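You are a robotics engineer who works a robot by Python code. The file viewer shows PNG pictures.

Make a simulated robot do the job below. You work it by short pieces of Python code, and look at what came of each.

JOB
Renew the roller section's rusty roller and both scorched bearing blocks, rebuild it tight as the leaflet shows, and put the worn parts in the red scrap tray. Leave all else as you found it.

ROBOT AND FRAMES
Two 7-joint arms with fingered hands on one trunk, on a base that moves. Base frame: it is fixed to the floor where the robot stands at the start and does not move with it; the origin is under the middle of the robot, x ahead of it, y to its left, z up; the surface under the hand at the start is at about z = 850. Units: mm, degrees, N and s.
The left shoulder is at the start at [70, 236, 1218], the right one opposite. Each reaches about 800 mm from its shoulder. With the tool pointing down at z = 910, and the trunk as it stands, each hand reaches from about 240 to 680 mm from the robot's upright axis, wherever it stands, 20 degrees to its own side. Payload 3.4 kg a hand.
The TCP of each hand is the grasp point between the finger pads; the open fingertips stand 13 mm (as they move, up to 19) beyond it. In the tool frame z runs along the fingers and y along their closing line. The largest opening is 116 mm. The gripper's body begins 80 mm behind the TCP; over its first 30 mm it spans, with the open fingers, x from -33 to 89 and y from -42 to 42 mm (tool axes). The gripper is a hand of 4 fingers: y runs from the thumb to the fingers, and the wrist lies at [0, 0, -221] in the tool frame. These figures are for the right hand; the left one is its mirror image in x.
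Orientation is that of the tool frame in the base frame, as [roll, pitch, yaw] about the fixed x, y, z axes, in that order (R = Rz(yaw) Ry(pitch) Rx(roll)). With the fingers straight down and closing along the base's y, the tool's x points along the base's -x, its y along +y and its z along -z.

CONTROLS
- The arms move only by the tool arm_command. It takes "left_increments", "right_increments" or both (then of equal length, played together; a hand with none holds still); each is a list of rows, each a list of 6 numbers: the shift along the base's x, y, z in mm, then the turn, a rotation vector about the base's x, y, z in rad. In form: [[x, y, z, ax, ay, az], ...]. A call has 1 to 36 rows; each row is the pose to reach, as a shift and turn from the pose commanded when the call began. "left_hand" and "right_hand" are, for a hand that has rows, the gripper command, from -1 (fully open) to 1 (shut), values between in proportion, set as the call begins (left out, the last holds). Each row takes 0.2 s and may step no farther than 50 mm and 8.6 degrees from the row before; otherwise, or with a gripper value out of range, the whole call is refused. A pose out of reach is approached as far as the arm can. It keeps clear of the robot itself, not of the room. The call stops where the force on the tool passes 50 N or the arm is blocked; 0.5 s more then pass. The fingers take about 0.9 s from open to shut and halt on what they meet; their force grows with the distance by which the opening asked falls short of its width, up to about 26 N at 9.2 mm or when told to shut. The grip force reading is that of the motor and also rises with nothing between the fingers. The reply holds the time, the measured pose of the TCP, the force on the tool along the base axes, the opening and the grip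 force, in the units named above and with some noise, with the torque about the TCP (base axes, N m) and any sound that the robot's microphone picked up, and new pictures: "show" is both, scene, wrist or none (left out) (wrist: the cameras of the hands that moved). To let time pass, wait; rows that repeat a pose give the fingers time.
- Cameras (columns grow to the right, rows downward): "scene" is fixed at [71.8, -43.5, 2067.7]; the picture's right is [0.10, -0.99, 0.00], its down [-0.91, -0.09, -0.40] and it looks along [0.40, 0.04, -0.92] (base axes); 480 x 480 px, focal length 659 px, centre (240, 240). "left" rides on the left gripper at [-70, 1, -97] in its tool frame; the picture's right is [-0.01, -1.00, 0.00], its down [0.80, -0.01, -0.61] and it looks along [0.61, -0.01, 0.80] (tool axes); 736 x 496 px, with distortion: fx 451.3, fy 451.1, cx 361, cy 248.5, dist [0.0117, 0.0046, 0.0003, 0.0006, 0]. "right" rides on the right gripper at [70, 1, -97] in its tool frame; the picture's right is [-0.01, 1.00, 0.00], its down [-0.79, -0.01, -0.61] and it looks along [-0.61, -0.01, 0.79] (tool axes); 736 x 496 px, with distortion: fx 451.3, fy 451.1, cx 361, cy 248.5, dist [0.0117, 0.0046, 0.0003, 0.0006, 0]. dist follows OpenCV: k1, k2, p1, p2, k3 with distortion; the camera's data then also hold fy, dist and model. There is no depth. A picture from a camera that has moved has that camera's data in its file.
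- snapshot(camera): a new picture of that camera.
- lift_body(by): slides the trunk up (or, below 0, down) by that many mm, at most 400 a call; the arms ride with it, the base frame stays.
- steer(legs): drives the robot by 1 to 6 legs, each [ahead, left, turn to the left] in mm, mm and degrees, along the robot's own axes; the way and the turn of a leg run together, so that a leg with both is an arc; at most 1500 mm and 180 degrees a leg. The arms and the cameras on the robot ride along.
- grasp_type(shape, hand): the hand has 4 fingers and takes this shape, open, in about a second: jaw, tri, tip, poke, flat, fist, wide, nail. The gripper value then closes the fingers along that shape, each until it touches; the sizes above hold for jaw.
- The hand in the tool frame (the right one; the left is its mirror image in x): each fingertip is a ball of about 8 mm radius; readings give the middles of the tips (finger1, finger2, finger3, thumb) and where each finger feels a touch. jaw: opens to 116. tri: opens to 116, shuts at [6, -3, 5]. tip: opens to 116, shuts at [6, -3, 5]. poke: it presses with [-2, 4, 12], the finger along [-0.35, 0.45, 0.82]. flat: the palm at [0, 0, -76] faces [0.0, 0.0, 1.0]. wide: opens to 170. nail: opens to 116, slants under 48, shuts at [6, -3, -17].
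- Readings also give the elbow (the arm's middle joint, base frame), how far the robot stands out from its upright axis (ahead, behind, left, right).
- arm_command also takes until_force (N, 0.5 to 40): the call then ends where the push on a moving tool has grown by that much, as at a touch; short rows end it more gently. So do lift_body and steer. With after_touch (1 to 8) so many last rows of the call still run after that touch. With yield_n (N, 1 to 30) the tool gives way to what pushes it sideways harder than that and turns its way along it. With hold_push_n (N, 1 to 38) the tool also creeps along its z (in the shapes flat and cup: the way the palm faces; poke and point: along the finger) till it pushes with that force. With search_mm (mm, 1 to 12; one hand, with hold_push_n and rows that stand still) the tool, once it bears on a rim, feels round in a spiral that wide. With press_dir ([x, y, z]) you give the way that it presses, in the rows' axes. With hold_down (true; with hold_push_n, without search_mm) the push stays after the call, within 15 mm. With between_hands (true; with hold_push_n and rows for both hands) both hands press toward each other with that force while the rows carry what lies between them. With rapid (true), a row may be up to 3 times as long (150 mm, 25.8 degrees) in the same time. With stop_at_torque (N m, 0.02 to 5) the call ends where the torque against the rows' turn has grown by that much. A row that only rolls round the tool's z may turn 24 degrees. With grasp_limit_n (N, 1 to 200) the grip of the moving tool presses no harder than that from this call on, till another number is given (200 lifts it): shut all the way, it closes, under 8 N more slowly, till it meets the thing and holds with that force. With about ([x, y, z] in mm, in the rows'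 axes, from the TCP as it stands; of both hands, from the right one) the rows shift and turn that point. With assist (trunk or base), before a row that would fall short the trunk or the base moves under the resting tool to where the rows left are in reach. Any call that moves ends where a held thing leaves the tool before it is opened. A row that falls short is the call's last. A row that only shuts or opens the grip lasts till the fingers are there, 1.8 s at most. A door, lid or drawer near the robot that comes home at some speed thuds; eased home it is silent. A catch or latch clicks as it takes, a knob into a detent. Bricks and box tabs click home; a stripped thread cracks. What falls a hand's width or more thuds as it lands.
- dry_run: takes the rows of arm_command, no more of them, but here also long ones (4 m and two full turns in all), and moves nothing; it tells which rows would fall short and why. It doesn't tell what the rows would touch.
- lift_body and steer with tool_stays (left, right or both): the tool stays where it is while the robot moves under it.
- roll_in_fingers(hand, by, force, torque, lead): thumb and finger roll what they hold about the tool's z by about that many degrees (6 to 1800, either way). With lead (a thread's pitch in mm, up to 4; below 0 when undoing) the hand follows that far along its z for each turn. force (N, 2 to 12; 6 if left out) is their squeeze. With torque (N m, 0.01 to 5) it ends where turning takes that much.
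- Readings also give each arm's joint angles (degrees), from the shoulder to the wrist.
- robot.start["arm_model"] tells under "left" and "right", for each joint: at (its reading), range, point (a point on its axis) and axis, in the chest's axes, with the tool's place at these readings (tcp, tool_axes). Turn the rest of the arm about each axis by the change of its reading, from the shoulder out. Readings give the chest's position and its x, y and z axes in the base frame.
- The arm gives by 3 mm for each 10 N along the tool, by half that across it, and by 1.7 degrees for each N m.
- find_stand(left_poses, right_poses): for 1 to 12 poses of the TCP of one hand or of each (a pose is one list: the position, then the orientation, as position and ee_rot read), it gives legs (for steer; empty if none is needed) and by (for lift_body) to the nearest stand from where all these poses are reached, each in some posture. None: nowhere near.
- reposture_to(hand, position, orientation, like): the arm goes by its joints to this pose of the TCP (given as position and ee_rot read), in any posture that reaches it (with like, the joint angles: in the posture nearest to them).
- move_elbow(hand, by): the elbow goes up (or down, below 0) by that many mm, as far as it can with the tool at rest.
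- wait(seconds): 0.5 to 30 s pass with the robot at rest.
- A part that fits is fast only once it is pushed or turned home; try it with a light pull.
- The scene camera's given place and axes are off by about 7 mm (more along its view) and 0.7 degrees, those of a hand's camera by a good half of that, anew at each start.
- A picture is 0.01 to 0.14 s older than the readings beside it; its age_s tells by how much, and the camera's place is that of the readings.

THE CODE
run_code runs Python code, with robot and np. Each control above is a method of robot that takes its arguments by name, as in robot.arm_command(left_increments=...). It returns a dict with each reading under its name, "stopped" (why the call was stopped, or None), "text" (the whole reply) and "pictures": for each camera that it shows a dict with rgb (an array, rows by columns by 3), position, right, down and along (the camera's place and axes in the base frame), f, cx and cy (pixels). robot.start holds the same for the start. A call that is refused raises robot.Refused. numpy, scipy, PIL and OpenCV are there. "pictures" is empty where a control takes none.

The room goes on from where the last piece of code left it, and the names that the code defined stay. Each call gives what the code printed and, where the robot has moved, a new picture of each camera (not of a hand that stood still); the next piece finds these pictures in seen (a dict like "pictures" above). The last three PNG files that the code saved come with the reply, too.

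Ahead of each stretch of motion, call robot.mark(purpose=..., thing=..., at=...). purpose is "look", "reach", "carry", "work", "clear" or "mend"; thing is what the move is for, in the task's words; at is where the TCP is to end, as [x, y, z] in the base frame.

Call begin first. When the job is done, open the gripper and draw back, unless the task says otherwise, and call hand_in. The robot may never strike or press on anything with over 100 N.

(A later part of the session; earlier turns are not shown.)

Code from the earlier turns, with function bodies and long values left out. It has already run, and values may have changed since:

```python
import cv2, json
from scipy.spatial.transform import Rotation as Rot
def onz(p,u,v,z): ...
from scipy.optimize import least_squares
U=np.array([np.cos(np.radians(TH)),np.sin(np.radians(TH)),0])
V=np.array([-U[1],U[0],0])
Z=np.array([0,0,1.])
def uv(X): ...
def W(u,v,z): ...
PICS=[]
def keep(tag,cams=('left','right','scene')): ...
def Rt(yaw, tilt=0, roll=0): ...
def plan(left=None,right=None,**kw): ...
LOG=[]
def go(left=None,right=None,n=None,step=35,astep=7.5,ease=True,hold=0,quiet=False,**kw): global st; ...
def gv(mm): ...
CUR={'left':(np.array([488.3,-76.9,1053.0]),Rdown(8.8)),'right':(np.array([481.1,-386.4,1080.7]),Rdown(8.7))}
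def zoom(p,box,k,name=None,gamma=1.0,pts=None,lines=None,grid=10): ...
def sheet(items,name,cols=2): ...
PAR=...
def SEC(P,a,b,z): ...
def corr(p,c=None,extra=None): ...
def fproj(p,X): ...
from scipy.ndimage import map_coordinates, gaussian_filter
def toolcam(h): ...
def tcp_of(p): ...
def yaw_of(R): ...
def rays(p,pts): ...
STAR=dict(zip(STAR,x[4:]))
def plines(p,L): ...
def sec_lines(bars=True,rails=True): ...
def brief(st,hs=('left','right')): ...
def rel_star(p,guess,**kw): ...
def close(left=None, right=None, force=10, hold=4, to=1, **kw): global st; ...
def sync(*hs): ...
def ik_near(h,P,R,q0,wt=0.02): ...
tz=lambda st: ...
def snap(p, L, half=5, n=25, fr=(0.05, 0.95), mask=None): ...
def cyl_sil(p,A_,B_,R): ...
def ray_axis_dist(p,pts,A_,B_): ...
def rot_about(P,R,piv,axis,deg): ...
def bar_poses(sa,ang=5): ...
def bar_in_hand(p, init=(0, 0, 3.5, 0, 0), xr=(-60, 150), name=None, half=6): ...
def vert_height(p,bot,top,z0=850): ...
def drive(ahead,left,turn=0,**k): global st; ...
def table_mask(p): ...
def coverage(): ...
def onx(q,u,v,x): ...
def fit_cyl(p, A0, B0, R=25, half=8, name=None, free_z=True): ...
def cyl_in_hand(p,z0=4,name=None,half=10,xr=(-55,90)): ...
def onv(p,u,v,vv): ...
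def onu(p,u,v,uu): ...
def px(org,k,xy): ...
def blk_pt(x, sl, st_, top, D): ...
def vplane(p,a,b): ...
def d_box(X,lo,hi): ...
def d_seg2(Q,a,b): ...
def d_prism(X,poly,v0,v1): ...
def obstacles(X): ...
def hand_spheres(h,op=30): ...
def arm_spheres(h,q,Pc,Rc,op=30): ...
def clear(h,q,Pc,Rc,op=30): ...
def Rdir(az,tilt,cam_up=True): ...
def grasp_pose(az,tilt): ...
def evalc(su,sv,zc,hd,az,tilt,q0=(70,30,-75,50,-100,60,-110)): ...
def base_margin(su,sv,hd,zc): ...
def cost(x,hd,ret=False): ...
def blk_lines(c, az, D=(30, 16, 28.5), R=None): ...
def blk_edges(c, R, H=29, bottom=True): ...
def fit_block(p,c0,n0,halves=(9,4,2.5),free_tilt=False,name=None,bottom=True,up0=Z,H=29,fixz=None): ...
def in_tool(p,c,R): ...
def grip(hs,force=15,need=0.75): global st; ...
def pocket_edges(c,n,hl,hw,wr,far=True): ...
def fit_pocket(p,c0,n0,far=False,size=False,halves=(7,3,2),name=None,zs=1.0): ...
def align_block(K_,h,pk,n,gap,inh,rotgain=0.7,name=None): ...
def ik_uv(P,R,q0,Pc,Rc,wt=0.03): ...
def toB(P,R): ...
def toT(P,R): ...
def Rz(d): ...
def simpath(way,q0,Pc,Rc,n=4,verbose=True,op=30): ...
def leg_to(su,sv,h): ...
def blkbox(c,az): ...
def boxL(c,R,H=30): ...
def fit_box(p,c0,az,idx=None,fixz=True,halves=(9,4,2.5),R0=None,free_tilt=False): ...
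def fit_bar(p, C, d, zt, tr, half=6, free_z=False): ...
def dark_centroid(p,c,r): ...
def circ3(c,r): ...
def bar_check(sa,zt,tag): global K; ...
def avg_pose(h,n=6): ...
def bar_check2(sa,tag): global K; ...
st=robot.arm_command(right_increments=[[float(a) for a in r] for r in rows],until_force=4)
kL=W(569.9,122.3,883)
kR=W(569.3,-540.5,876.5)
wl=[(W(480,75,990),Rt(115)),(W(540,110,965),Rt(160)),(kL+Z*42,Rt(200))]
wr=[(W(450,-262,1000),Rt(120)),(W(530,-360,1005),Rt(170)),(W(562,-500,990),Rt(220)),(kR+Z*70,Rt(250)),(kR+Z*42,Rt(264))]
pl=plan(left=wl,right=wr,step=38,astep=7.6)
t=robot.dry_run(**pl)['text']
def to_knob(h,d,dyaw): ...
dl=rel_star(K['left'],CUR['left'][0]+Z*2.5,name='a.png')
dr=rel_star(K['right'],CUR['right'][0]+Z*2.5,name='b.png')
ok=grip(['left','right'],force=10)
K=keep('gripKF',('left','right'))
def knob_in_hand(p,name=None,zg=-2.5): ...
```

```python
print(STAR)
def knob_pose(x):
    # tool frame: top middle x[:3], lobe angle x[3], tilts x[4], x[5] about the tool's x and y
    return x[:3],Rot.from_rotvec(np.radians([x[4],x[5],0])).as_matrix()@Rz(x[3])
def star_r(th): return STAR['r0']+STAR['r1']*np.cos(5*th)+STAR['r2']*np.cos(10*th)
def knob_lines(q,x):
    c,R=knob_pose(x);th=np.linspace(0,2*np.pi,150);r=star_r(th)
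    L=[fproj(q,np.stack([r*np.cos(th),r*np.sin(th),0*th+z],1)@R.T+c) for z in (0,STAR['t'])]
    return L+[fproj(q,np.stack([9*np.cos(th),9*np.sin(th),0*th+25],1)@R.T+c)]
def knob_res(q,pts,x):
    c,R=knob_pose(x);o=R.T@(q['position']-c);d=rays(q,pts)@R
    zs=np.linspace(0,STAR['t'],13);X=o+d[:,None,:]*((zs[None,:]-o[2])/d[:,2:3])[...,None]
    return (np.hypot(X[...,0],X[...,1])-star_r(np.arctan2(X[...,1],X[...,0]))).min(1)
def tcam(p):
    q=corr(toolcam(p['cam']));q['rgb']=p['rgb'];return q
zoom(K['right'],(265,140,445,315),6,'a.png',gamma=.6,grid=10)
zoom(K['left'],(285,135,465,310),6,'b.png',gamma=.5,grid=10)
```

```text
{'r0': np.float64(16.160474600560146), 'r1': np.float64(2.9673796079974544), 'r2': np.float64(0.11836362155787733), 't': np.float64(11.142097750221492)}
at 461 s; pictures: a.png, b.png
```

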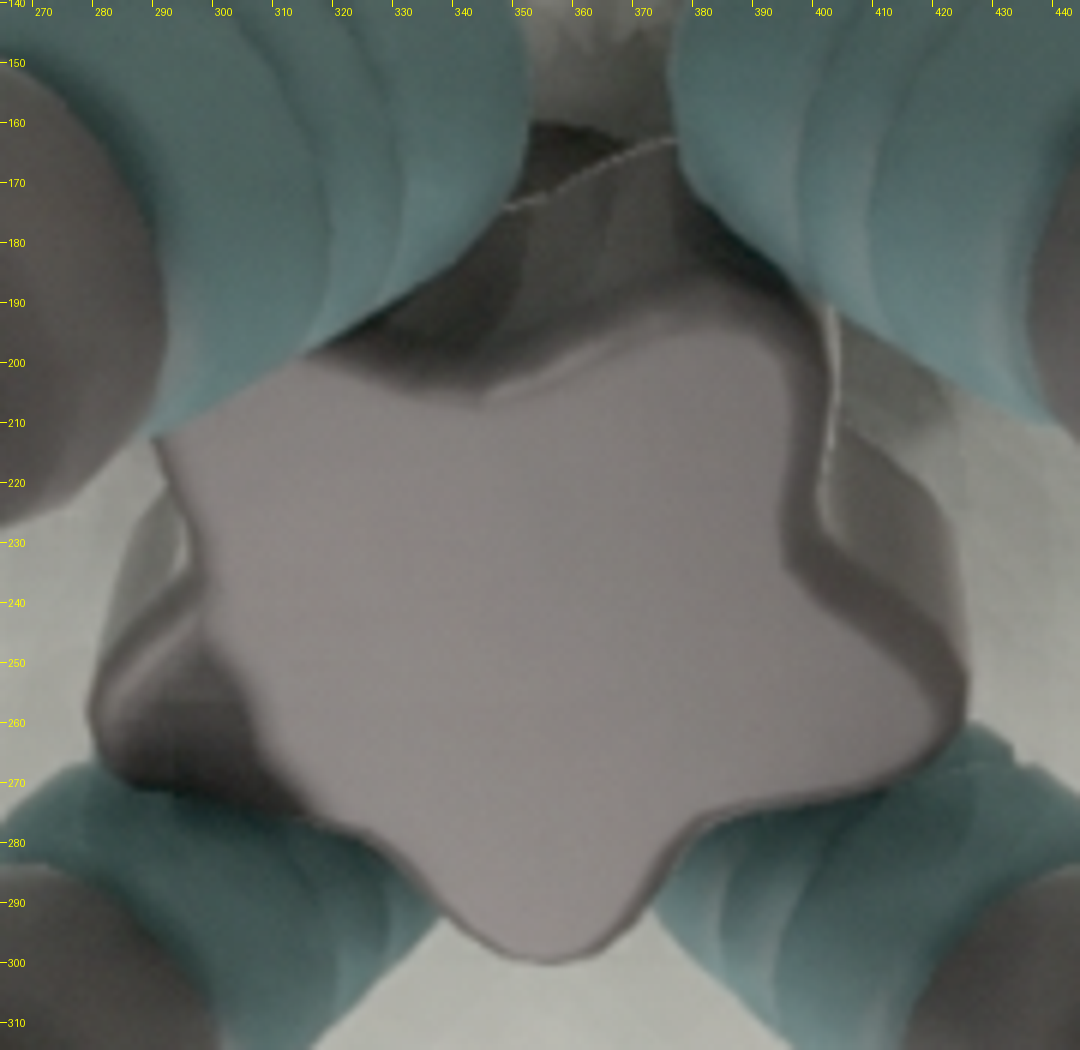

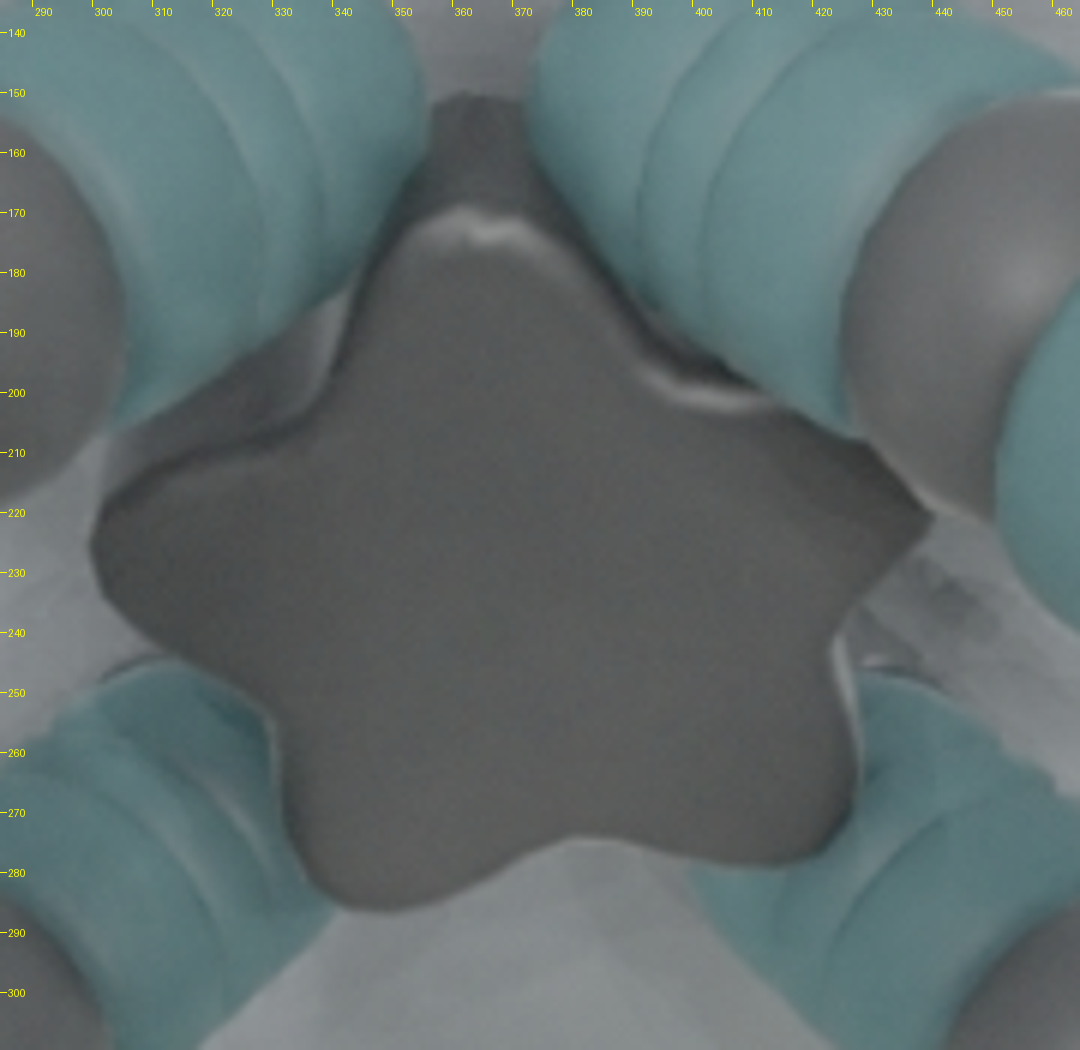

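```python
def knob_sil(q,x,n=160):
    c,R=knob_pose(x);th=np.linspace(0,2*np.pi,200,endpoint=False);r=star_r(th);k=4
    m=np.zeros((496*k,736*k),np.uint8)
    for z in np.linspace(0,STAR['t'],14):
        a=fproj(q,np.stack([r*np.cos(th),r*np.sin(th),0*th+z],1)@R.T+c);cv2.fillPoly(m,[np.round((a+.5)*k*16-8).astype(np.int32)],1,shift=4)
    cs,_=cv2.findContours(m,cv2.RETR_EXTERNAL,cv2.CHAIN_APPROX_NONE);a=(max(cs,key=len)[:,0,:]+.5)/k-.5
    t=np.roll(a,-8,0)-np.roll(a,8,0);nn=np.stack([t[:,1],-t[:,0]],1);nn/=np.linalg.norm(nn,axis=1,keepdims=True)
    if np.mean(np.sum(nn*(a-a.mean(0)),1))<0: nn=-nn
    i=np.linspace(0,len(a)-1,n).astype(int);return a[i],nn[i]
def fit_knob(p,x0,halves=(5,3,2),name=None,tw=0.003,man=None):
    q=tcam(p);x=np.array(x0,float);g_=gaussian_filter(p['rgb'].astype(float),(0.7,0.7,0))
    samp=lambda P:np.stack([map_coordinates(g_[...,k],[P[...,1],P[...,0]],order=1) for k in range(3)],-1)
    f=lambda x,pts:np.r_[knob_res(q,pts,x),x[4:]*tw]
    if man is not None: x=least_squares(lambda x:f(x,np.array(man,float)),x).x
    for hf in halves:
        a,nn=knob_sil(q,x);ins=samp(a-nn*(3.5));teal=(ins[:,1]+ins[:,2]-2*ins[:,0])>14
        ss=np.arange(-hf,hf+.01,.25);pts=[]
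        for a_,n_,t_ in zip(a,nn,teal):
            if t_: continue
            col=samp(a_+ss[:,None]*n_);gr=np.linalg.norm(np.gradient(col,axis=0),axis=1);j=np.argmax(gr)
            if gr[j]<1.0 or j<2 or j>len(ss)-3: continue
            jj=np.arange(max(0,j-4),min(len(ss),j+5));w_=gr[jj]**2;pts.append(a_+n_*(ss[jj]*w_).sum()/w_.sum())
        pts=np.array(pts);o=least_squares(lambda x:f(x,pts),x,loss='cauchy',f_scale=.12 if hf<4 else .3);x=o.x
    c,R=knob_pose(x);print(p['cam'],'knob top',c.round(2),'lobe %.1f tilt %.1f %.1f'%tuple(x[3:]),'hub end',(c+R[:,2]*25).round(2),'res %.2f'%np.median(np.abs(o.fun)),len(pts))
    if name: zoom(q,(265,130,465,320),4,name,gamma=.6,grid=20,lines=knob_lines(q,x),pts=pts[::2])
    return x
manR=[(356,300),(340,293),(325,279),(300,272),(284,269),(279.3,258),(282,243),(286,229),(368,296),(380,278),(405,272),(420,266),(426,255),(424.5,237),(419,220),(410,213),(365,166),(375,162.5),(352,173.5)]
manL=[(365,150.3),(299.5,225),(304,236),(316,245),(329,253),(332,270),(338,283),(348,286.5),(366,281),(382,274),(398,277.5),(413,279),(425,272),(428,260),(428,234),(436,226)]
xR=fit_knob(K['right'],[-2,-2,-2.5,174,0,0],man=manR,name='a.png')
xL=fit_knob(K['left'],[0,-1,-3,170,0,0],man=manL,name='b.png')
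```

```text
right knob top [-1.81 -2.52 -3.45] lobe 176.1 tilt -1.5 0.7 hub end [-1.51 -1.88 21.54] res 0.09 93
left knob top [-0.26 -0.8  -3.73] lobe 169.6 tilt 0.1 1.7 hub end [ 0.49 -0.86 21.26] res 0.09 94
at 461 s; pictures: a.png, b.png
```

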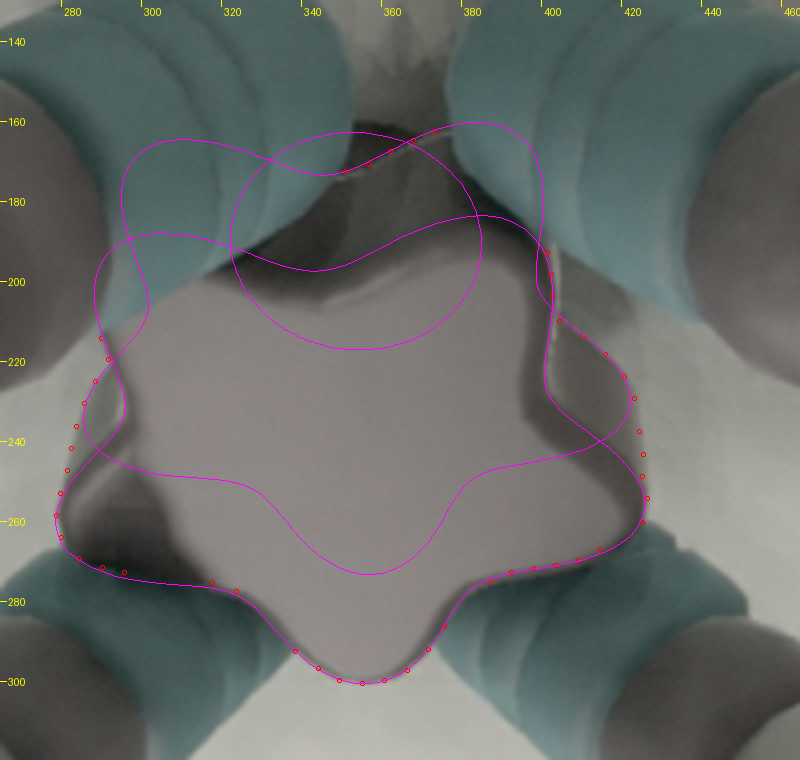

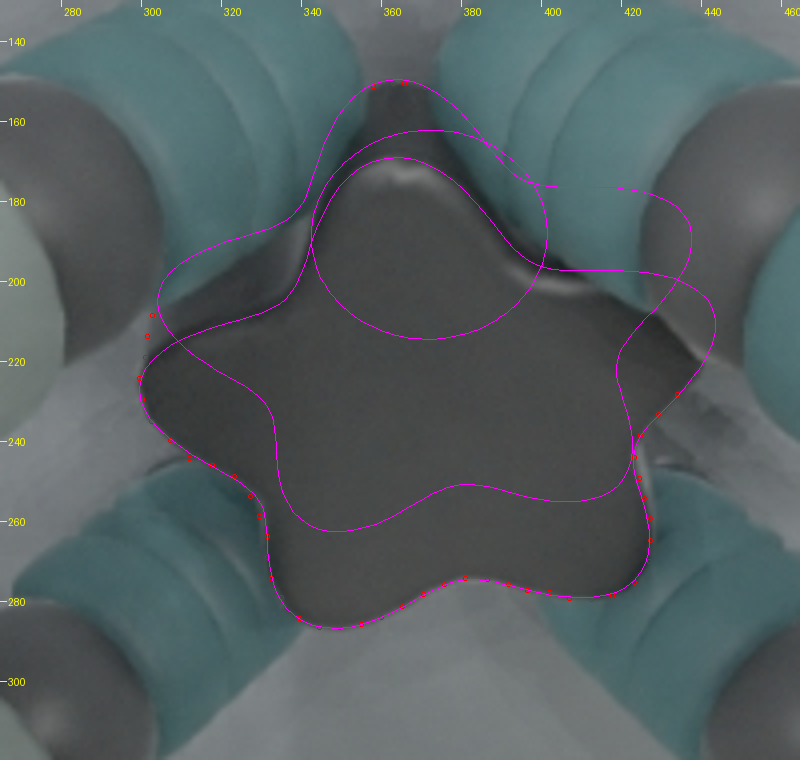

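```python
def start_yaw(h,P,j7):
    y=yaw_of(CUR[h][1])
    for i in range(3):
        q,e=ik_near(h,P,Rt(y),st[h+'_joint angles']);y+=(j7-q[6])*(1 if h=='left' else -1)
    return y,q.round()
SL=SEC(PAR,135,200,947);SR=SEC(PAR,135,-200,947)
yl,ql=start_yaw('left',SL+Z*20,156);yr,qr=start_yaw('right',SR+Z*20,-156);print(yl,ql,yr,qr)
def hub(x): c,R=knob_pose(x);return c+R[:,2]*25
hl=SL+Z*16-Rt(yl)@hub(xL);hr=SR+Z*16-Rt(yr)@hub(xR)
PL0,RL0=CUR['left'];PR0,RR0=CUR['right']
wl=[(PL0+Z*25,RL0),(PL0+W(20,-30,105),RL0),(hl+W(-8,12,10),Rt(yl)),(hl,Rt(yl))]
wr=[(PR0+Z*25,RR0),(PR0+W(20,20,110),Rt(yr-22)),(hr+W(-8,-10,10),Rt(yr-2)),(hr,Rt(yr))]
t=robot.dry_run(**plan(left=wl,right=wr,step=28))['text'];print(t)
if t.startswith('every row'):
    robot.mark(purpose='carry',thing='the two far star knobs',at=[float(a) for a in hr-Z*20])
    go(left=wl,right=wr,step=28)
    K=keep('overKF',('left','right','scene'))
    xL=fit_knob(K['left'],xL);xR=fit_knob(K['right'],xR)
    def stud_lines(p,S): return [fproj(p,circ3(S+Z*dz,r)) for dz,r in ((0,3),(-1,4),(-9.7,4))]+plines(p,sec_lines(rails=False))
    for h,S,nm in (('left',SL,'a.png'),('right',SR,'b.png')):
        p=corr(K[h]);q=fproj(p,S)[0].astype(int);zoom(p,(q[0]-70,q[1]-70,q[0]+70,q[1]+60),7,nm,gamma=.7,grid=10,lines=stud_lines(p,S))
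```

```text
-151.55549915375366 [  72.   21.  -69.   73. -110.   98.  156.] -64.45334082257216 [  76.   60.  -79.  100.  -97.   90. -156.]
every row is in reach
left fingertips at the last pose, as now bent (base frame): [[660.0, 43.0, 980.0], [692.0, 63.0, 980.0], [672.0, 89.0, 980.0], [647.0, 59.0, 980.0]]
right fingertips at the last pose, as now bent (base frame): [[725.0, -305.0, 981.0], [745.0, -338.0, 980.0], [727.0, -350.0, 979.0], [708.0, -317.0, 982.0]]
left: uvz [668.5 -36.2 983.3] yaw -151.2 zax [-0.002, 0.007, -1.0] F [-0.1  0.1 -0.3] meanF None T [ 0.02 -0.01  0.01] open 10.1 g 7.1 q [73, 22, -68, 76, -110, 101, 158]
    tips [[-18.9, 11.1, 4.5], [18.6, 15.1, 3.6], [18.8, -16.9, 4.2], [-18.1, -7.3, 4.4]] touch [[-15.9, 5.8, 4.2], [15.4, 10.0, 3.5], [13.8, -13.8, 3.8], [-15.3, -3.3, 3.9]]
right: uvz [ 669.2 -432.4  984.1] yaw -64.4 zax [-0.002, -0.003, -1.0] F [ 0.6  0.3 -1.5] meanF None T [ 0.03  0.01 -0.03] open 10.4 g 10.3 q [77, 60, -77, 102, -96, 92, -155]
    tips [[19.0, 9.9, 2.7], [-19.3, 9.0, 3.4], [-18.9, -13.2, 5.1], [19.3, -5.9, 1.0]] touch [[14.8, 6.0, 2.7], [-17.2, 2.9, 3.8], [-14.7, -10.2, 4.1], None]
pics {'left': 219, 'right': 220, 'scene': 221}
left knob top [-0.1  -0.75 -4.63] lobe 169.1 tilt 0.3 -0.7 hub end [-0.42 -0.86 20.36] res 0.06 92
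right knob top [-1.39 -4.17 -3.91] lobe 175.6 tilt -4.3 1.8 hub end [-0.59 -2.32 21.  ] res 0.09 93
at 464 s; pictures: scene, right, left, a.png, b.png
```

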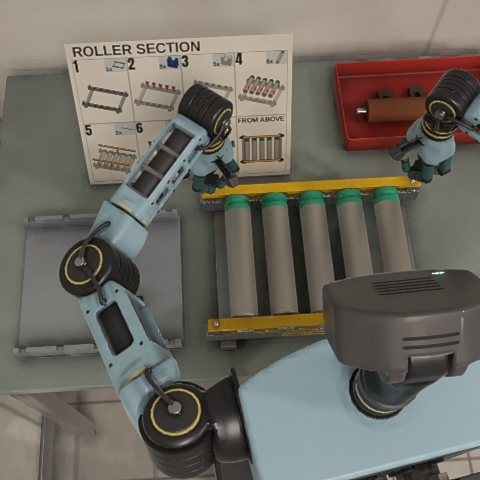

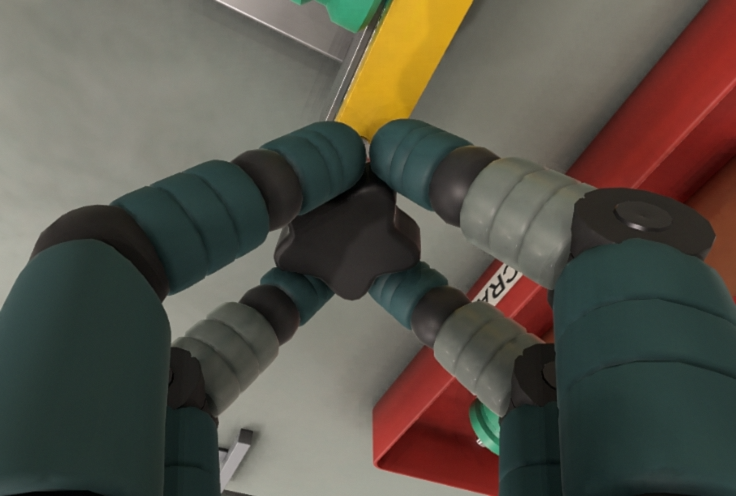

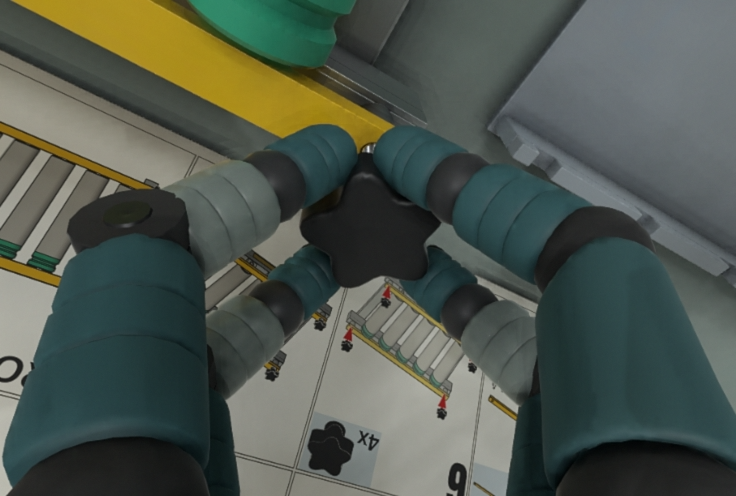

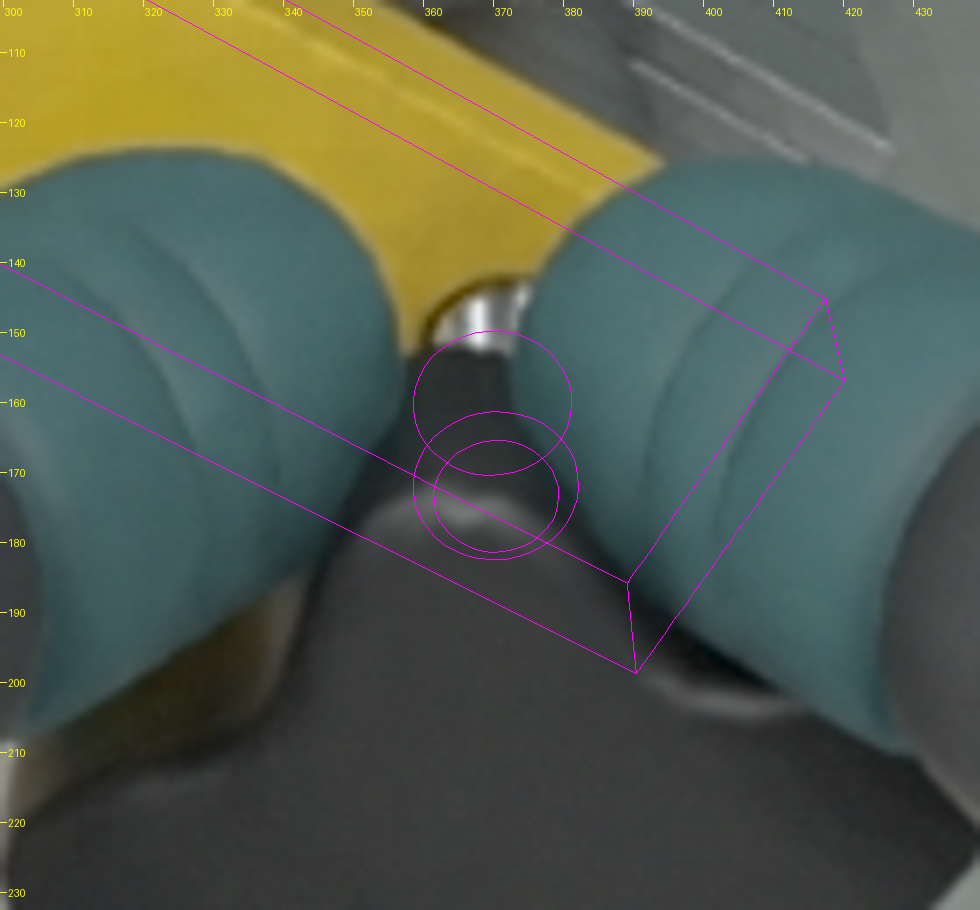

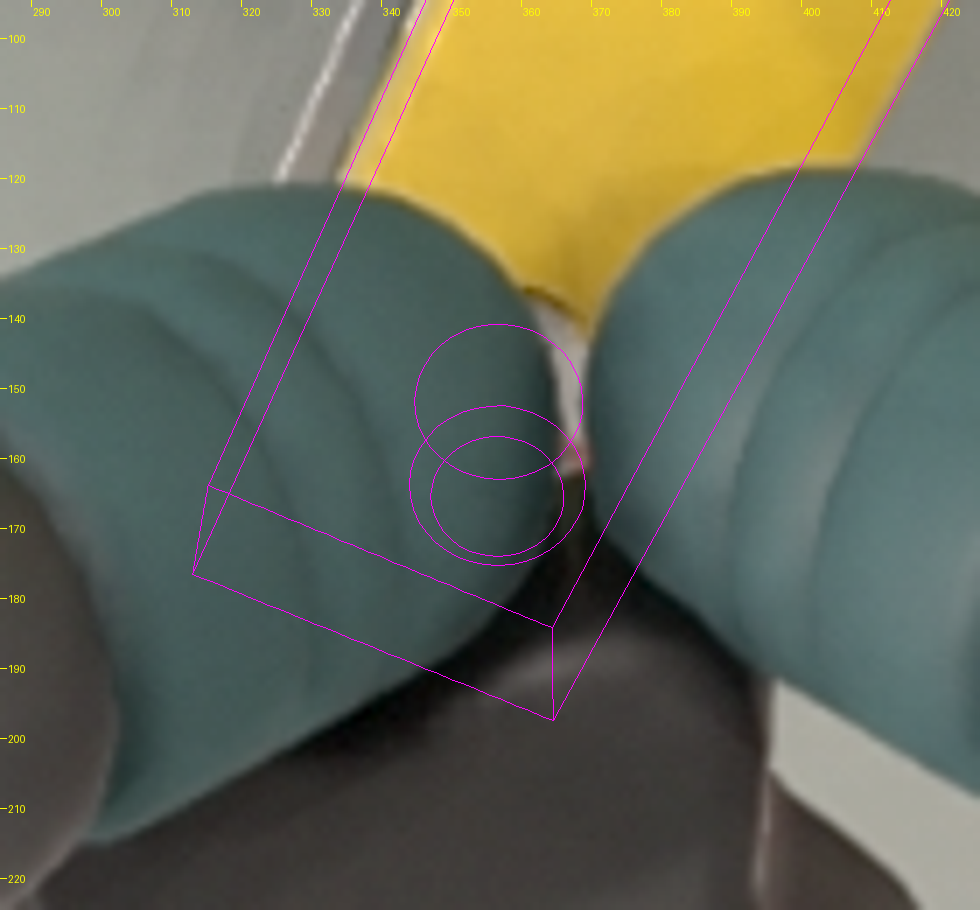

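```python
def fit_stud(p_,sa,sb,arc,d0=(0,0,0),name=None,zw=1.5,half=4):
    p=corr(p_);S=SEC(PAR,sa*135,sb*200,947);arc=np.array(arc,float).reshape(-1,2)
    side=np.sign((p['position']-S)@U)
    def L(d):
        o=W(*d);out=[(SEC(PAR,sa*135+w,sb*185,937.3)+o,SEC(PAR,sa*135+w,sb*90,937.3)+o) for w in (-10,10)]
        if abs((p['position']-S)@U)>25: out.append((SEC(PAR,sa*135+side*10,sb*185,927.5)+o,SEC(PAR,sa*135+side*10,sb*90,927.5)+o))
        return out
    d=np.array(d0,float)
    def arcres(d):
        return [ (np.linalg.norm((onz(p,*a,937.3+d[2])-S-W(*d))[:2])-4)*2.7*3 for a in arc]
    for hf in (half,2):
        P_=[snap(p,l,half=hf,n=40,fr=(0,1)) for l in L(d)]
        def f(d):
            out=[]
            for (A_,B_),pts in zip(L(d),P_):
                if len(pts)==0: continue
                m=np.cross(A_-p['position'],B_-p['position']);m/=np.linalg.norm(m);out+=list(rays(p,pts)@m*451*0.5)
            return np.r_[out,arcres(d),d[2]*zw,d[1]*.05]
        o=least_squares(f,d,loss='soft_l1',f_scale=.4);d=o.x
    print(p['cam'],'stud offset',d.round(2),[len(a) for a in P_],'res %.2f'%np.median(np.abs(o.fun)))
    if name:
        q=fproj(p,S)[0].astype(int);zoom(p,(q[0]-110,q[1]-130,q[0]+110,q[1]+30),5,name,gamma=.7,grid=10,lines=plines(p,L(d))+[fproj(p,circ3(S+W(*d)+Z*dz,r)) for dz,r in ((-1,4),(-9.7,4))])
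    return S+W(*d)
sl=fit_stud(K['left'],1,1,[(371,143.6),(365,146),(361.5,151)],d0=(-2.4,-0.5,0),name='a.png')
sr=fit_stud(K['right'],1,-1,[(362,138),(366,140.5),(368.5,144)],d0=(0,1,0),name='b.png')
for h,s_,x in (('left',sl,xL),('right',sr,xR)):
    P,R=tcp_of(K[h]);print(h,'hub end - stud top',uv(P+R@hub(x)-s_).round(2))
```

```text
left stud offset [-1.74 -0.21 -1.37] [26, 34, 22] res 0.12
right stud offset [-0.3   1.24 -0.01] [4, 15, 10] res 0.05
left hub end - stud top [-1.62 -1.57 17.59]
right hub end - stud top [-1.26 -0.72 16.82]
at 464 s; pictures: a.png, b.png
```

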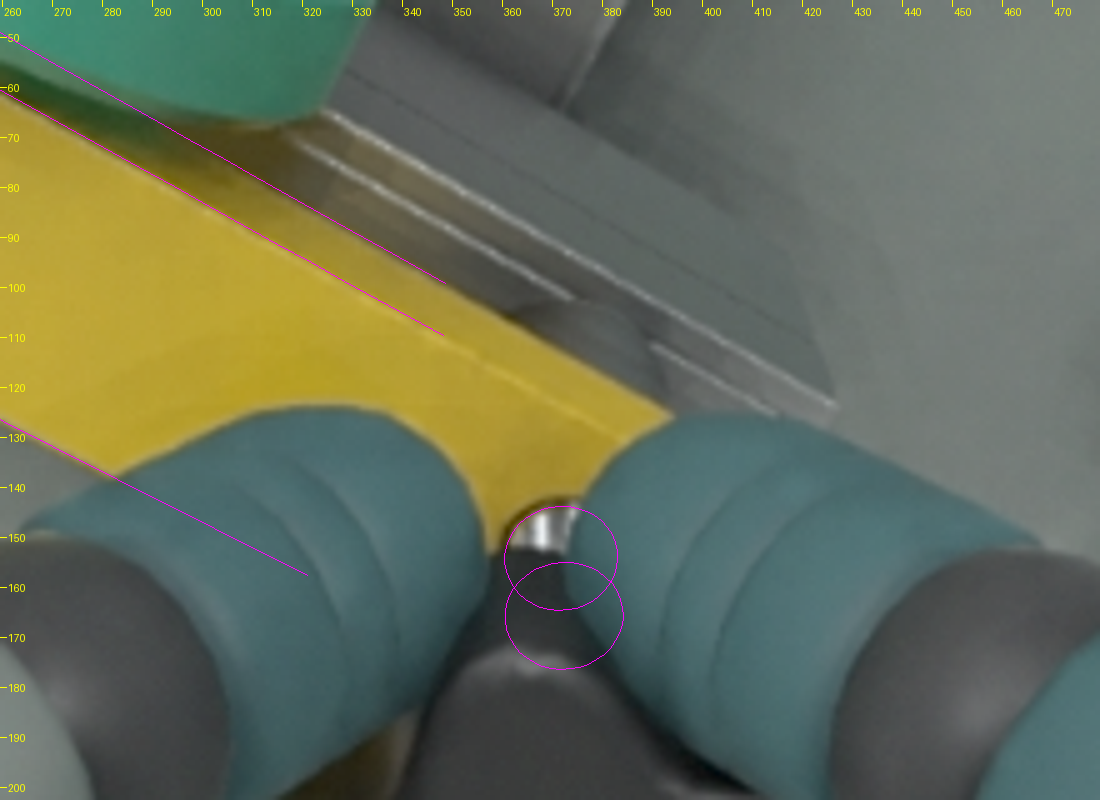

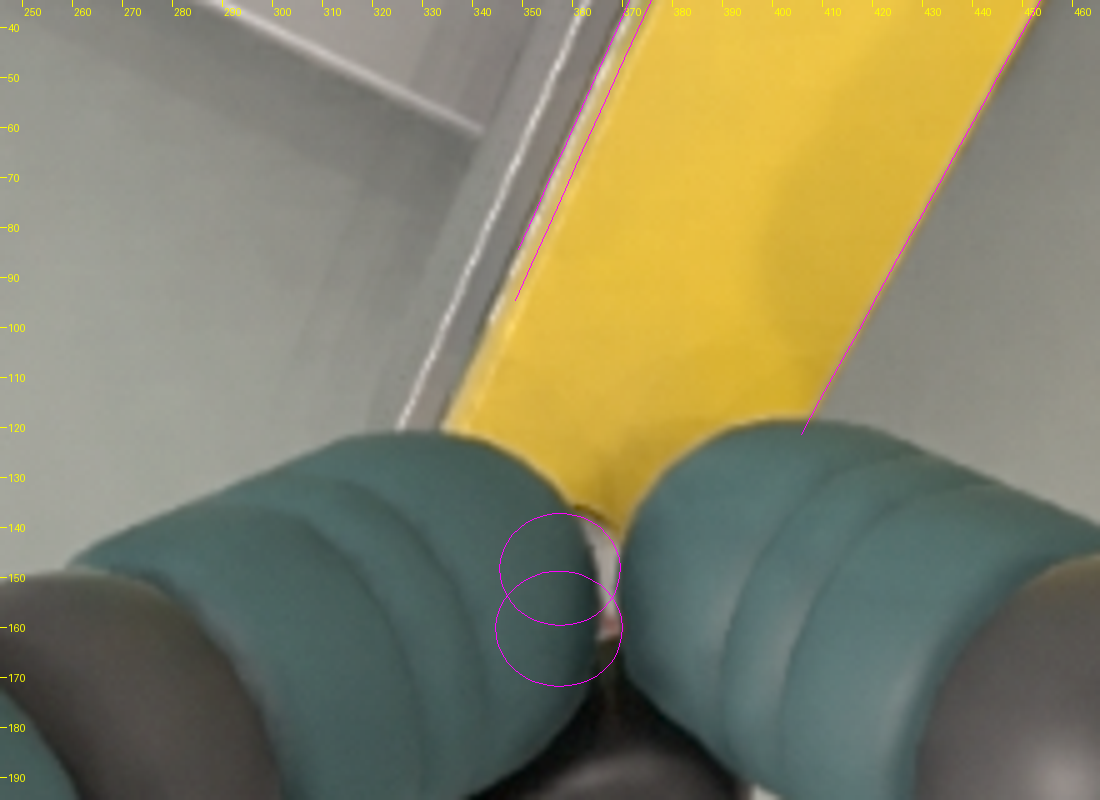

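```python
def knob_target(h,s_,x,gap,gain=1.0,dead=1.2):
    P,R=tcp_of(K[h]);CUR[h]=(P,R);c,Rk=knob_pose(x);ax=R@Rk[:,2]
    rv=np.cross(ax,-Z);ang=np.degrees(np.linalg.norm(rv));rv=rv*gain*(ang>dead);R2=Rot.from_rotvec(rv).as_matrix()@R
    print(h,'knob leans %.1f'%ang);return s_+Z*gap-R2@hub(x),R2
tl_=knob_target('left',sl,xL,2.5);tr_=knob_target('right',sr,xR,2.5,0.9)
go(left=[tl_],right=[tr_],n=3)
K=keep('atStudF',('left','right','scene'))
xL=fit_knob(K['left'],xL);xR=fit_knob(K['right'],xR,name='a.png')
def bar_off(p_,sa,sb,d0):
    p=corr(p_);return fit_bar(p,SEC(PAR,sa*135,0,937.3)+W(*d0),V,937.3+d0[2],(sb*90,sb*188),half=4)
for h,s_,x,sb in (('left',sl,xL,1),('right',sr,xR,-1)):
    P,R=tcp_of(K[h]);print(h,'hub end - stud top',uv(P+R@hub(x)-s_).round(2),'lean',np.degrees(uv(R@knob_pose(x)[1][:,2])[:2]).round(1))
    bar_off(K[h],1,sb,uv(s_-SEC(PAR,135,sb*200,947)))
```

```text
left knob leans 0.9
right knob leans 4.5
left: uvz [671.1 -34.  970.1] yaw -151.1 zax [-0.004, 0.004, -1.0] F [0.1 0.5 0.5] meanF None T [ 0.01 -0.    0.02] open 9.7 g 7.0 q [72, 21, -68, 74, -111, 99, 157]
    tips [[-18.9, 11.1, 4.5], [18.6, 15.1, 3.6], [19.5, -16.7, 2.7], [-18.1, -7.3, 4.4]] touch [[-16.3, 6.1, 4.2], [15.0, 11.0, 4.3], [13.7, -13.3, 4.2], [-15.1, -4.3, 3.8]]
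right: uvz [ 672.2 -429.3  969.2] yaw -64.4 zax [-0.046, -0.057, -0.997] F [ 0.4 -1.2 -0.7] meanF None T [-0.02  0.01  0.03] open 9.9 g 10.3 q [76, 56, -79, 98, -98, 95, -155]
    tips [[19.2, 9.2, 2.4], [-18.6, 8.4, 3.3], [-18.9, -13.2, 5.1], [19.3, -5.9, 1.0]] touch [[15.4, 5.7, 2.9], [-17.6, 2.8, 3.9], [-14.1, -10.4, 4.4], None]
pics {'left': 222, 'right': 223, 'scene': 224}
left knob top [-0.15 -0.85 -4.3 ] lobe 169.8 tilt 0.1 1.3 hub end [ 0.4  -0.89 20.69] res 0.08 93
right knob top [-1.42 -4.64 -4.14] lobe 175.2 tilt -4.3 2.4 hub end [-0.39 -2.75 20.76] res 0.10 84
left hub end - stud top [3.46 1.91 3.79] lean [0.8 0.9]
Traceback (most recent call last):
  File "code160", line 10, in bar_off
    p=corr(p_);return fit_bar(p,SEC(PAR,sa*135,0,937.3)+W(*d0),V,937.3+d0[2],(sb*90,sb*188),half=4)
                      ~~~~~~~^^^^^^^^^^^^^^^^^^^^^^^^^^^^^^^^^^^^^^^^^^^^^^^^^^^^^^^^^^^^^^^^^^^^^^
  File "code137", line 17, in fit_bar
    o=least_squares(f,x,loss='cauchy',f_scale=.5);x=o.x
  File "code137", line 15, in f
    m=np.cross(A_-p['position'],B_-p['position']);m/=np.linalg.norm(m);out+=list(rays(p,pts)@m*451)
                                                                                 ~~~~^^^^^^^
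  File "code19", line 25, in rays
    xy=cv2.undistortPoints(np.array(pts,float)[:,None,:],K_,np.array(p.get('dist',np.zeros(5)),float))[:,0,:]
       ~~~~~~~~~~~~~~~~~~~^^^^^^^^^^^^^^^^^^^^^^^^^^^^^^^^^^^^^^^^^^^^^^^^^^^^^^^^^^^^^^^^^^^^^^^^^^^^
cv2.error: OpenCV(4.12.0) /io/opencv/modules/calib3d/src/undistort.dispatch.cpp:347: error: (-215:Assertion failed) CV_IS_MAT(_src) && CV_IS_MAT(_dst) && (_src->rows == 1 || _src->cols == 1) && (_dst->rows == 1 || _dst->cols == 1) && _src->cols + _src->rows - 1 == _dst->rows + _dst->cols - 1 && (CV_MAT_TYPE(_src->type) == CV_32FC2 || CV_MAT_TYPE(_src->type) == CV_64FC2) && (CV_MAT_TYPE(_dst->type) == CV_32FC2 || CV_MAT_TYPE(_dst->type) == CV_64FC2) in function 'cvUndistortPointsInternal'
at 466 s; pictures: scene, right, left, a.png
```

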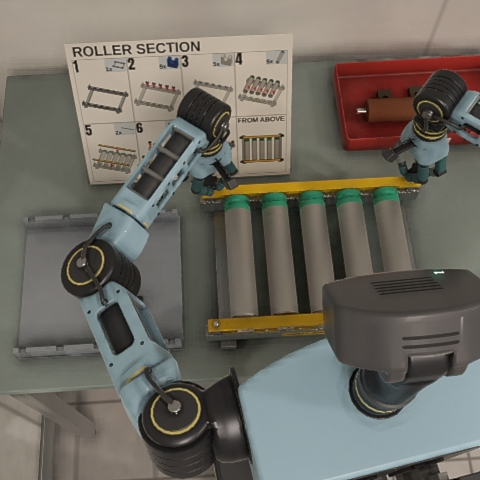

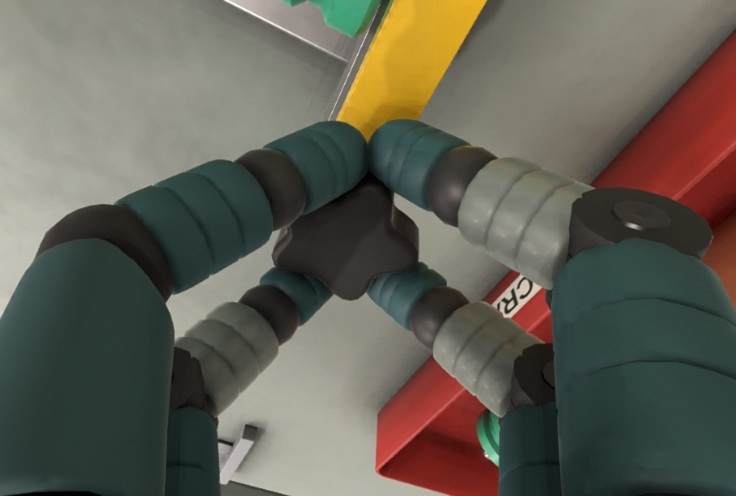

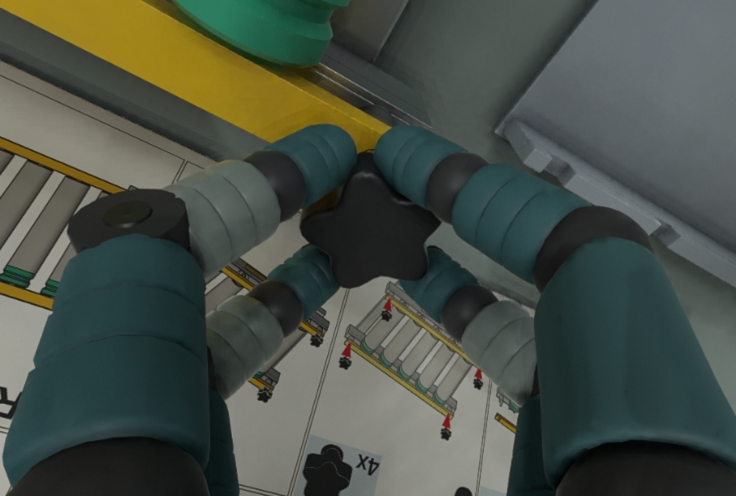

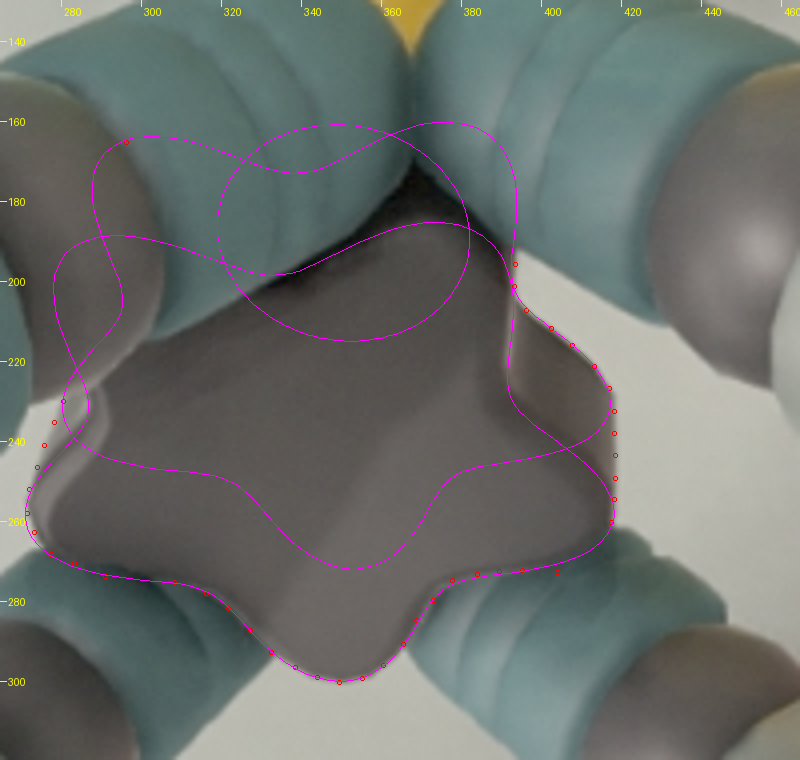

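```python
def rel_shift(p0,p1,patches,r=14):
    # patches: (pixel x, pixel y, z) in picture p0. Finds the shift of p1's camera that makes them match.
    a,b=corr(p0),corr(p1)
    g0=gaussian_filter(p0['rgb'].astype(float),(1,1,0));g1=gaussian_filter(p1['rgb'].astype(float),(1,1,0))
    samp=lambda g_,P:np.stack([map_coordinates(g_[...,k],[P[:,1],P[:,0]],order=1,mode='nearest') for k in range(3)],-1)
    D=[]
    for px,py,z in patches:
        yy,xx=np.mgrid[-r:r+1,-r:r+1];P=np.stack([xx.ravel()+px,yy.ravel()+py],1).astype(float)
        d=rays(a,P);X=a['position']+d*((z-a['position'][2])/d[:,2:3]);c=samp(g0,P);D.append((X,c-c.mean(0)))
    def f(s_):
        out=[]
        for X,c in D:
            c1=samp(g1,fproj(b,X+W(*s_)));out.append((c1-c1.mean(0)-c).ravel()/(c.std()+3))
        return np.concatenate(out)
    best=min((least_squares(f,np.array(s0,float),diff_step=None,x_scale=1,loss='soft_l1',f_scale=.3,max_nfev=25) for s0 in [(0,0,0),(2,1,0),(-2,-1,0),(1,-2,0),(-1,2,0)]),key=lambda o:o.cost)
    print(p0['cam'],'world shift',best.x.round(2),'rms %.2f'%np.sqrt(np.mean(best.fun**2)));return W(*best.x)
sheet([(PICS[219],(180,0,520,170),3,dict(gamma=.7,grid=20)),(PICS[222],(180,0,520,170),3,dict(gamma=.7,grid=20)),(PICS[220],(180,0,520,170),3,dict(gamma=.7,grid=20)),(PICS[223],(180,0,520,170),3,dict(gamma=.7,grid=20))],'a.png')
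```

```text
at 466 s; pictures: none, as the robot has not moved
```

View a.png

```text
The path a.png is not an absolute path, it should start with `/`. Maybe you meant /a.png?
```

```python
sheet([(PICS[i],(200,0,500,160),3,dict(gamma=.7,grid=20)) for i in (219,222,220,223)],'c.png')
```

```text
at 466 s; pictures: c.png
```

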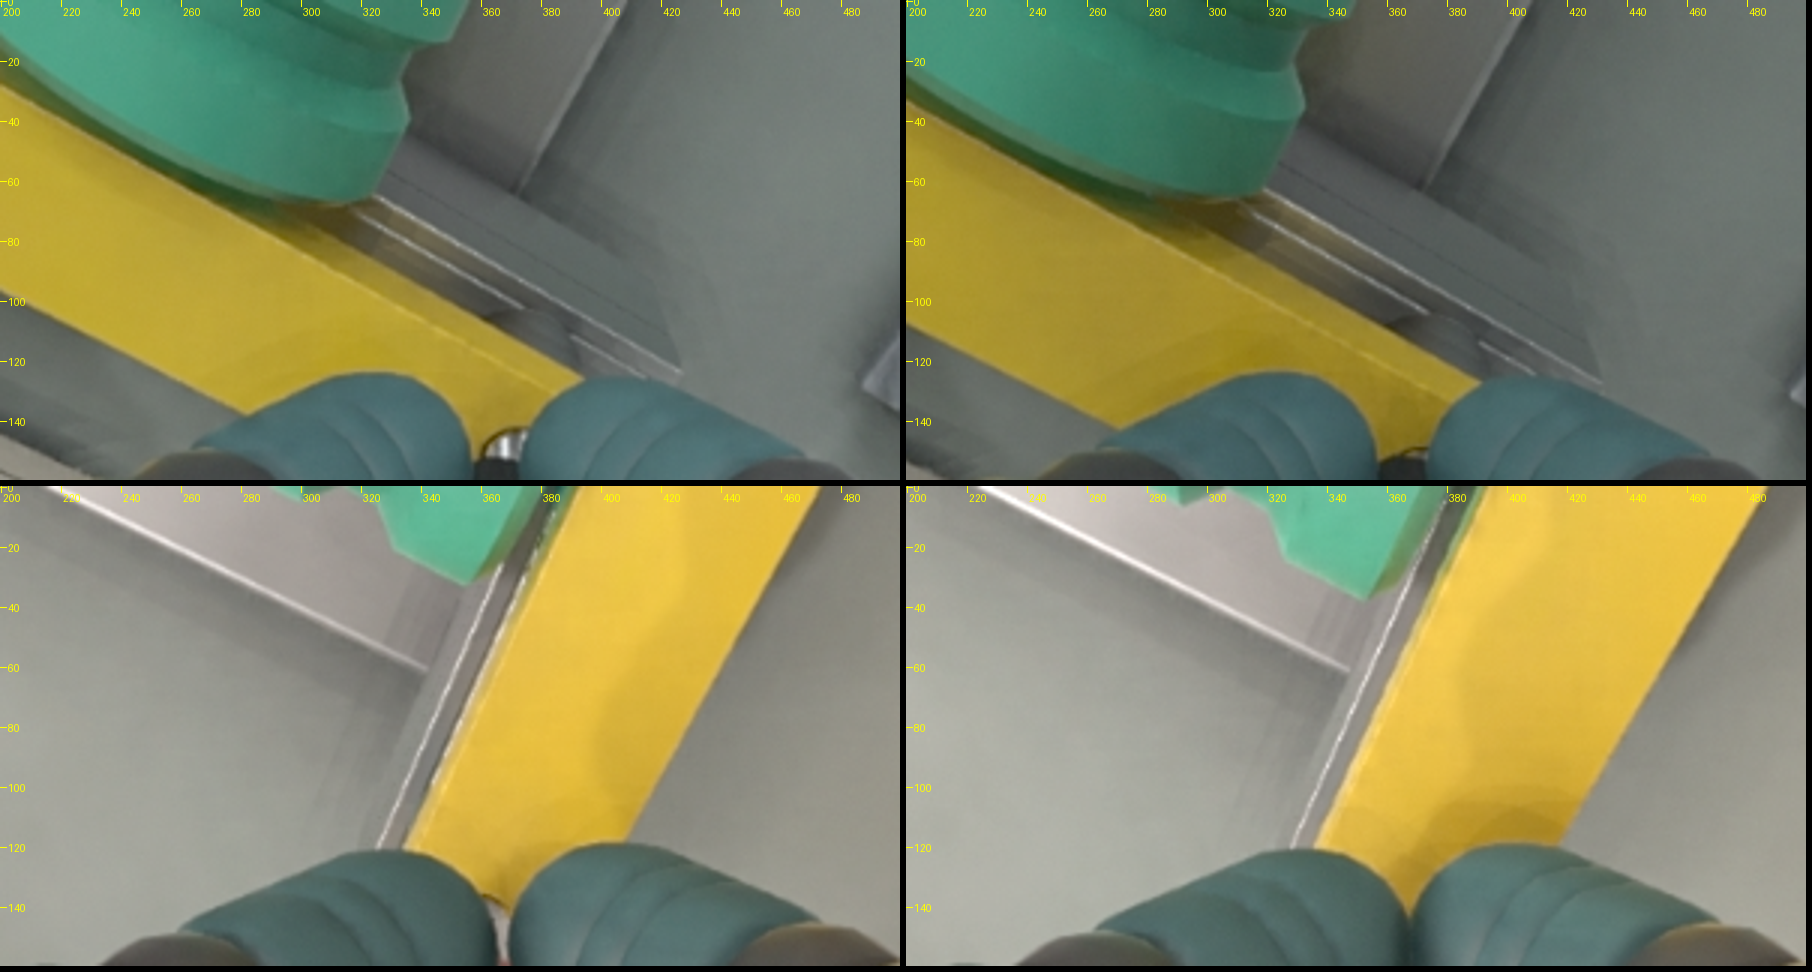

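```python
shl=rel_shift(PICS[219],PICS[222],[(333,36,926),(372,60,872),(230,113,936),(225,48,936),(340,100,934),(395,106,908),(500,135,893)],r=10)
shr=rel_shift(PICS[220],PICS[223],[(352,28,925),(300,42,872),(250,16,872),(440,60,937),(420,95,937),(352,88,925)],r=10)
off={}
for h,s_,x in (('left',sl+shl,xL),('right',sr+shr,xR)):
    P,R=tcp_of(K[h]);off[h]=uv(P+R@hub(x)-s_);print(h,'hub end - stud top',off[h].round(2),'lean',np.degrees(uv(R@knob_pose(x)[1][:,2])[:2]).round(1))
```

```text
left world shift [0.69 0.54 0.64] rms 0.19
right world shift [ 0.18 -0.61 -0.46] rms 0.31
left hub end - stud top [2.77 1.38 3.15] lean [0.8 0.9]
right hub end - stud top [ 0.65 -1.06  2.25] lean [0.3 0.8]
at 466 s; pictures: none, as the robot has not moved
```

```python
def down_rows(c,gap):
    return [[float(a) for a in W(c[0],c[1],-z)]+[0,0,0] for z in (gap-2,gap-1,gap+.5,gap+2,gap+3.5,gap+5,gap+6)]
st=robot.arm_command(left_increments=down_rows((-2.2,-1.1),3.1),right_increments=down_rows((-0.6,1.0),2.3),until_force=3);LOG.append(st);brief(st);sync('left','right')
K=keep('onStudF',('left','right','scene'))
xL=fit_knob(K['left'],xL);xR=fit_knob(K['right'],xR)
shl=rel_shift(PICS[219],K['left'],[(333,36,926),(372,60,872),(230,113,936),(225,48,936),(340,100,934),(395,106,908),(500,135,893)],r=10)
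shr=rel_shift(PICS[220],K['right'],[(352,28,925),(300,42,872),(250,16,872),(440,60,937),(420,95,937),(352,88,925)],r=10)
for h,s_,x in (('left',sl+shl,xL),('right',sr+shr,xR)):
    P,R=tcp_of(K[h]);off[h]=uv(P+R@hub(x)-s_);print(h,'hub end - stud top',off[h].round(2),'lean',np.degrees(uv(R@knob_pose(x)[1][:,2])[:2]).round(1))
```

```text
STOPPED: stopped in row 7 (left hand): the force on the tool changed by as much as was asked; the commanded pose now lies on the row's line, as far along as the tool got
left: uvz [669.8 -35.1 963. ] yaw -151.2 zax [-0.002, 0.007, -1.0] F [ 0.4  3.2 -0.4] meanF None T [ 0.03 -0.02  0.01] open 10.3 g 8.5 q [71, 22, -68, 75, -111, 99, 157]
    tips [[-19.4, 10.5, 4.1], [18.8, 14.5, 4.0], [18.6, -17.0, 3.7], [-18.1, -7.3, 4.4]] touch [[-16.0, 6.5, 4.1], [15.3, 8.4, 4.5], [14.0, -14.0, 4.5], [-15.3, -4.0, 4.0]]
right: uvz [ 672.7 -429.5  963. ] yaw -64.4 zax [-0.049, -0.058, -0.997] F [ 0.1 -3.5 -2.6] meanF None T [-0.01  0.   -0.02] open 9.5 g 9.5 q [76, 56, -79, 98, -98, 94, -155]
    tips [[19.2, 9.2, 2.4], [-18.6, 8.4, 3.3], [-18.9, -14.3, 4.9], [19.3, -5.9, 1.0]] touch [[15.9, 5.0, 3.3], [-16.6, 2.2, 2.6], [-16.3, -10.7, 4.2], [14.8, -5.6, -0.6]]
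   stopped in row 7 (left hand) : the force on the tool changed by as much as was asked; the commanded pose now lies on the row's line, as far along as the tool got
pics {'left': 225, 'right': 226, 'scene': 227}
left knob top [ 0.08 -1.3  -4.7 ] lobe 169.1 tilt -0.4 -0.5 hub end [-0.13 -1.14 20.3 ] res 0.06 93
right knob top [-1.38 -5.06 -4.19] lobe 174.9 tilt -4.7 1.8 hub end [-0.58 -2.99 20.71] res 0.10 84
left world shift [ 1.17  0.04 -0.07] rms 0.43
right world shift [-0.51 -0.38  1.35] rms 0.47
left hub end - stud top [ 0.08  0.26 -2.59] lean [-0.4 -0.3]
right hub end - stud top [ 0.76 -0.24 -4.26] lean [0.8 0.4]
at 468 s; pictures: scene, right, left
```

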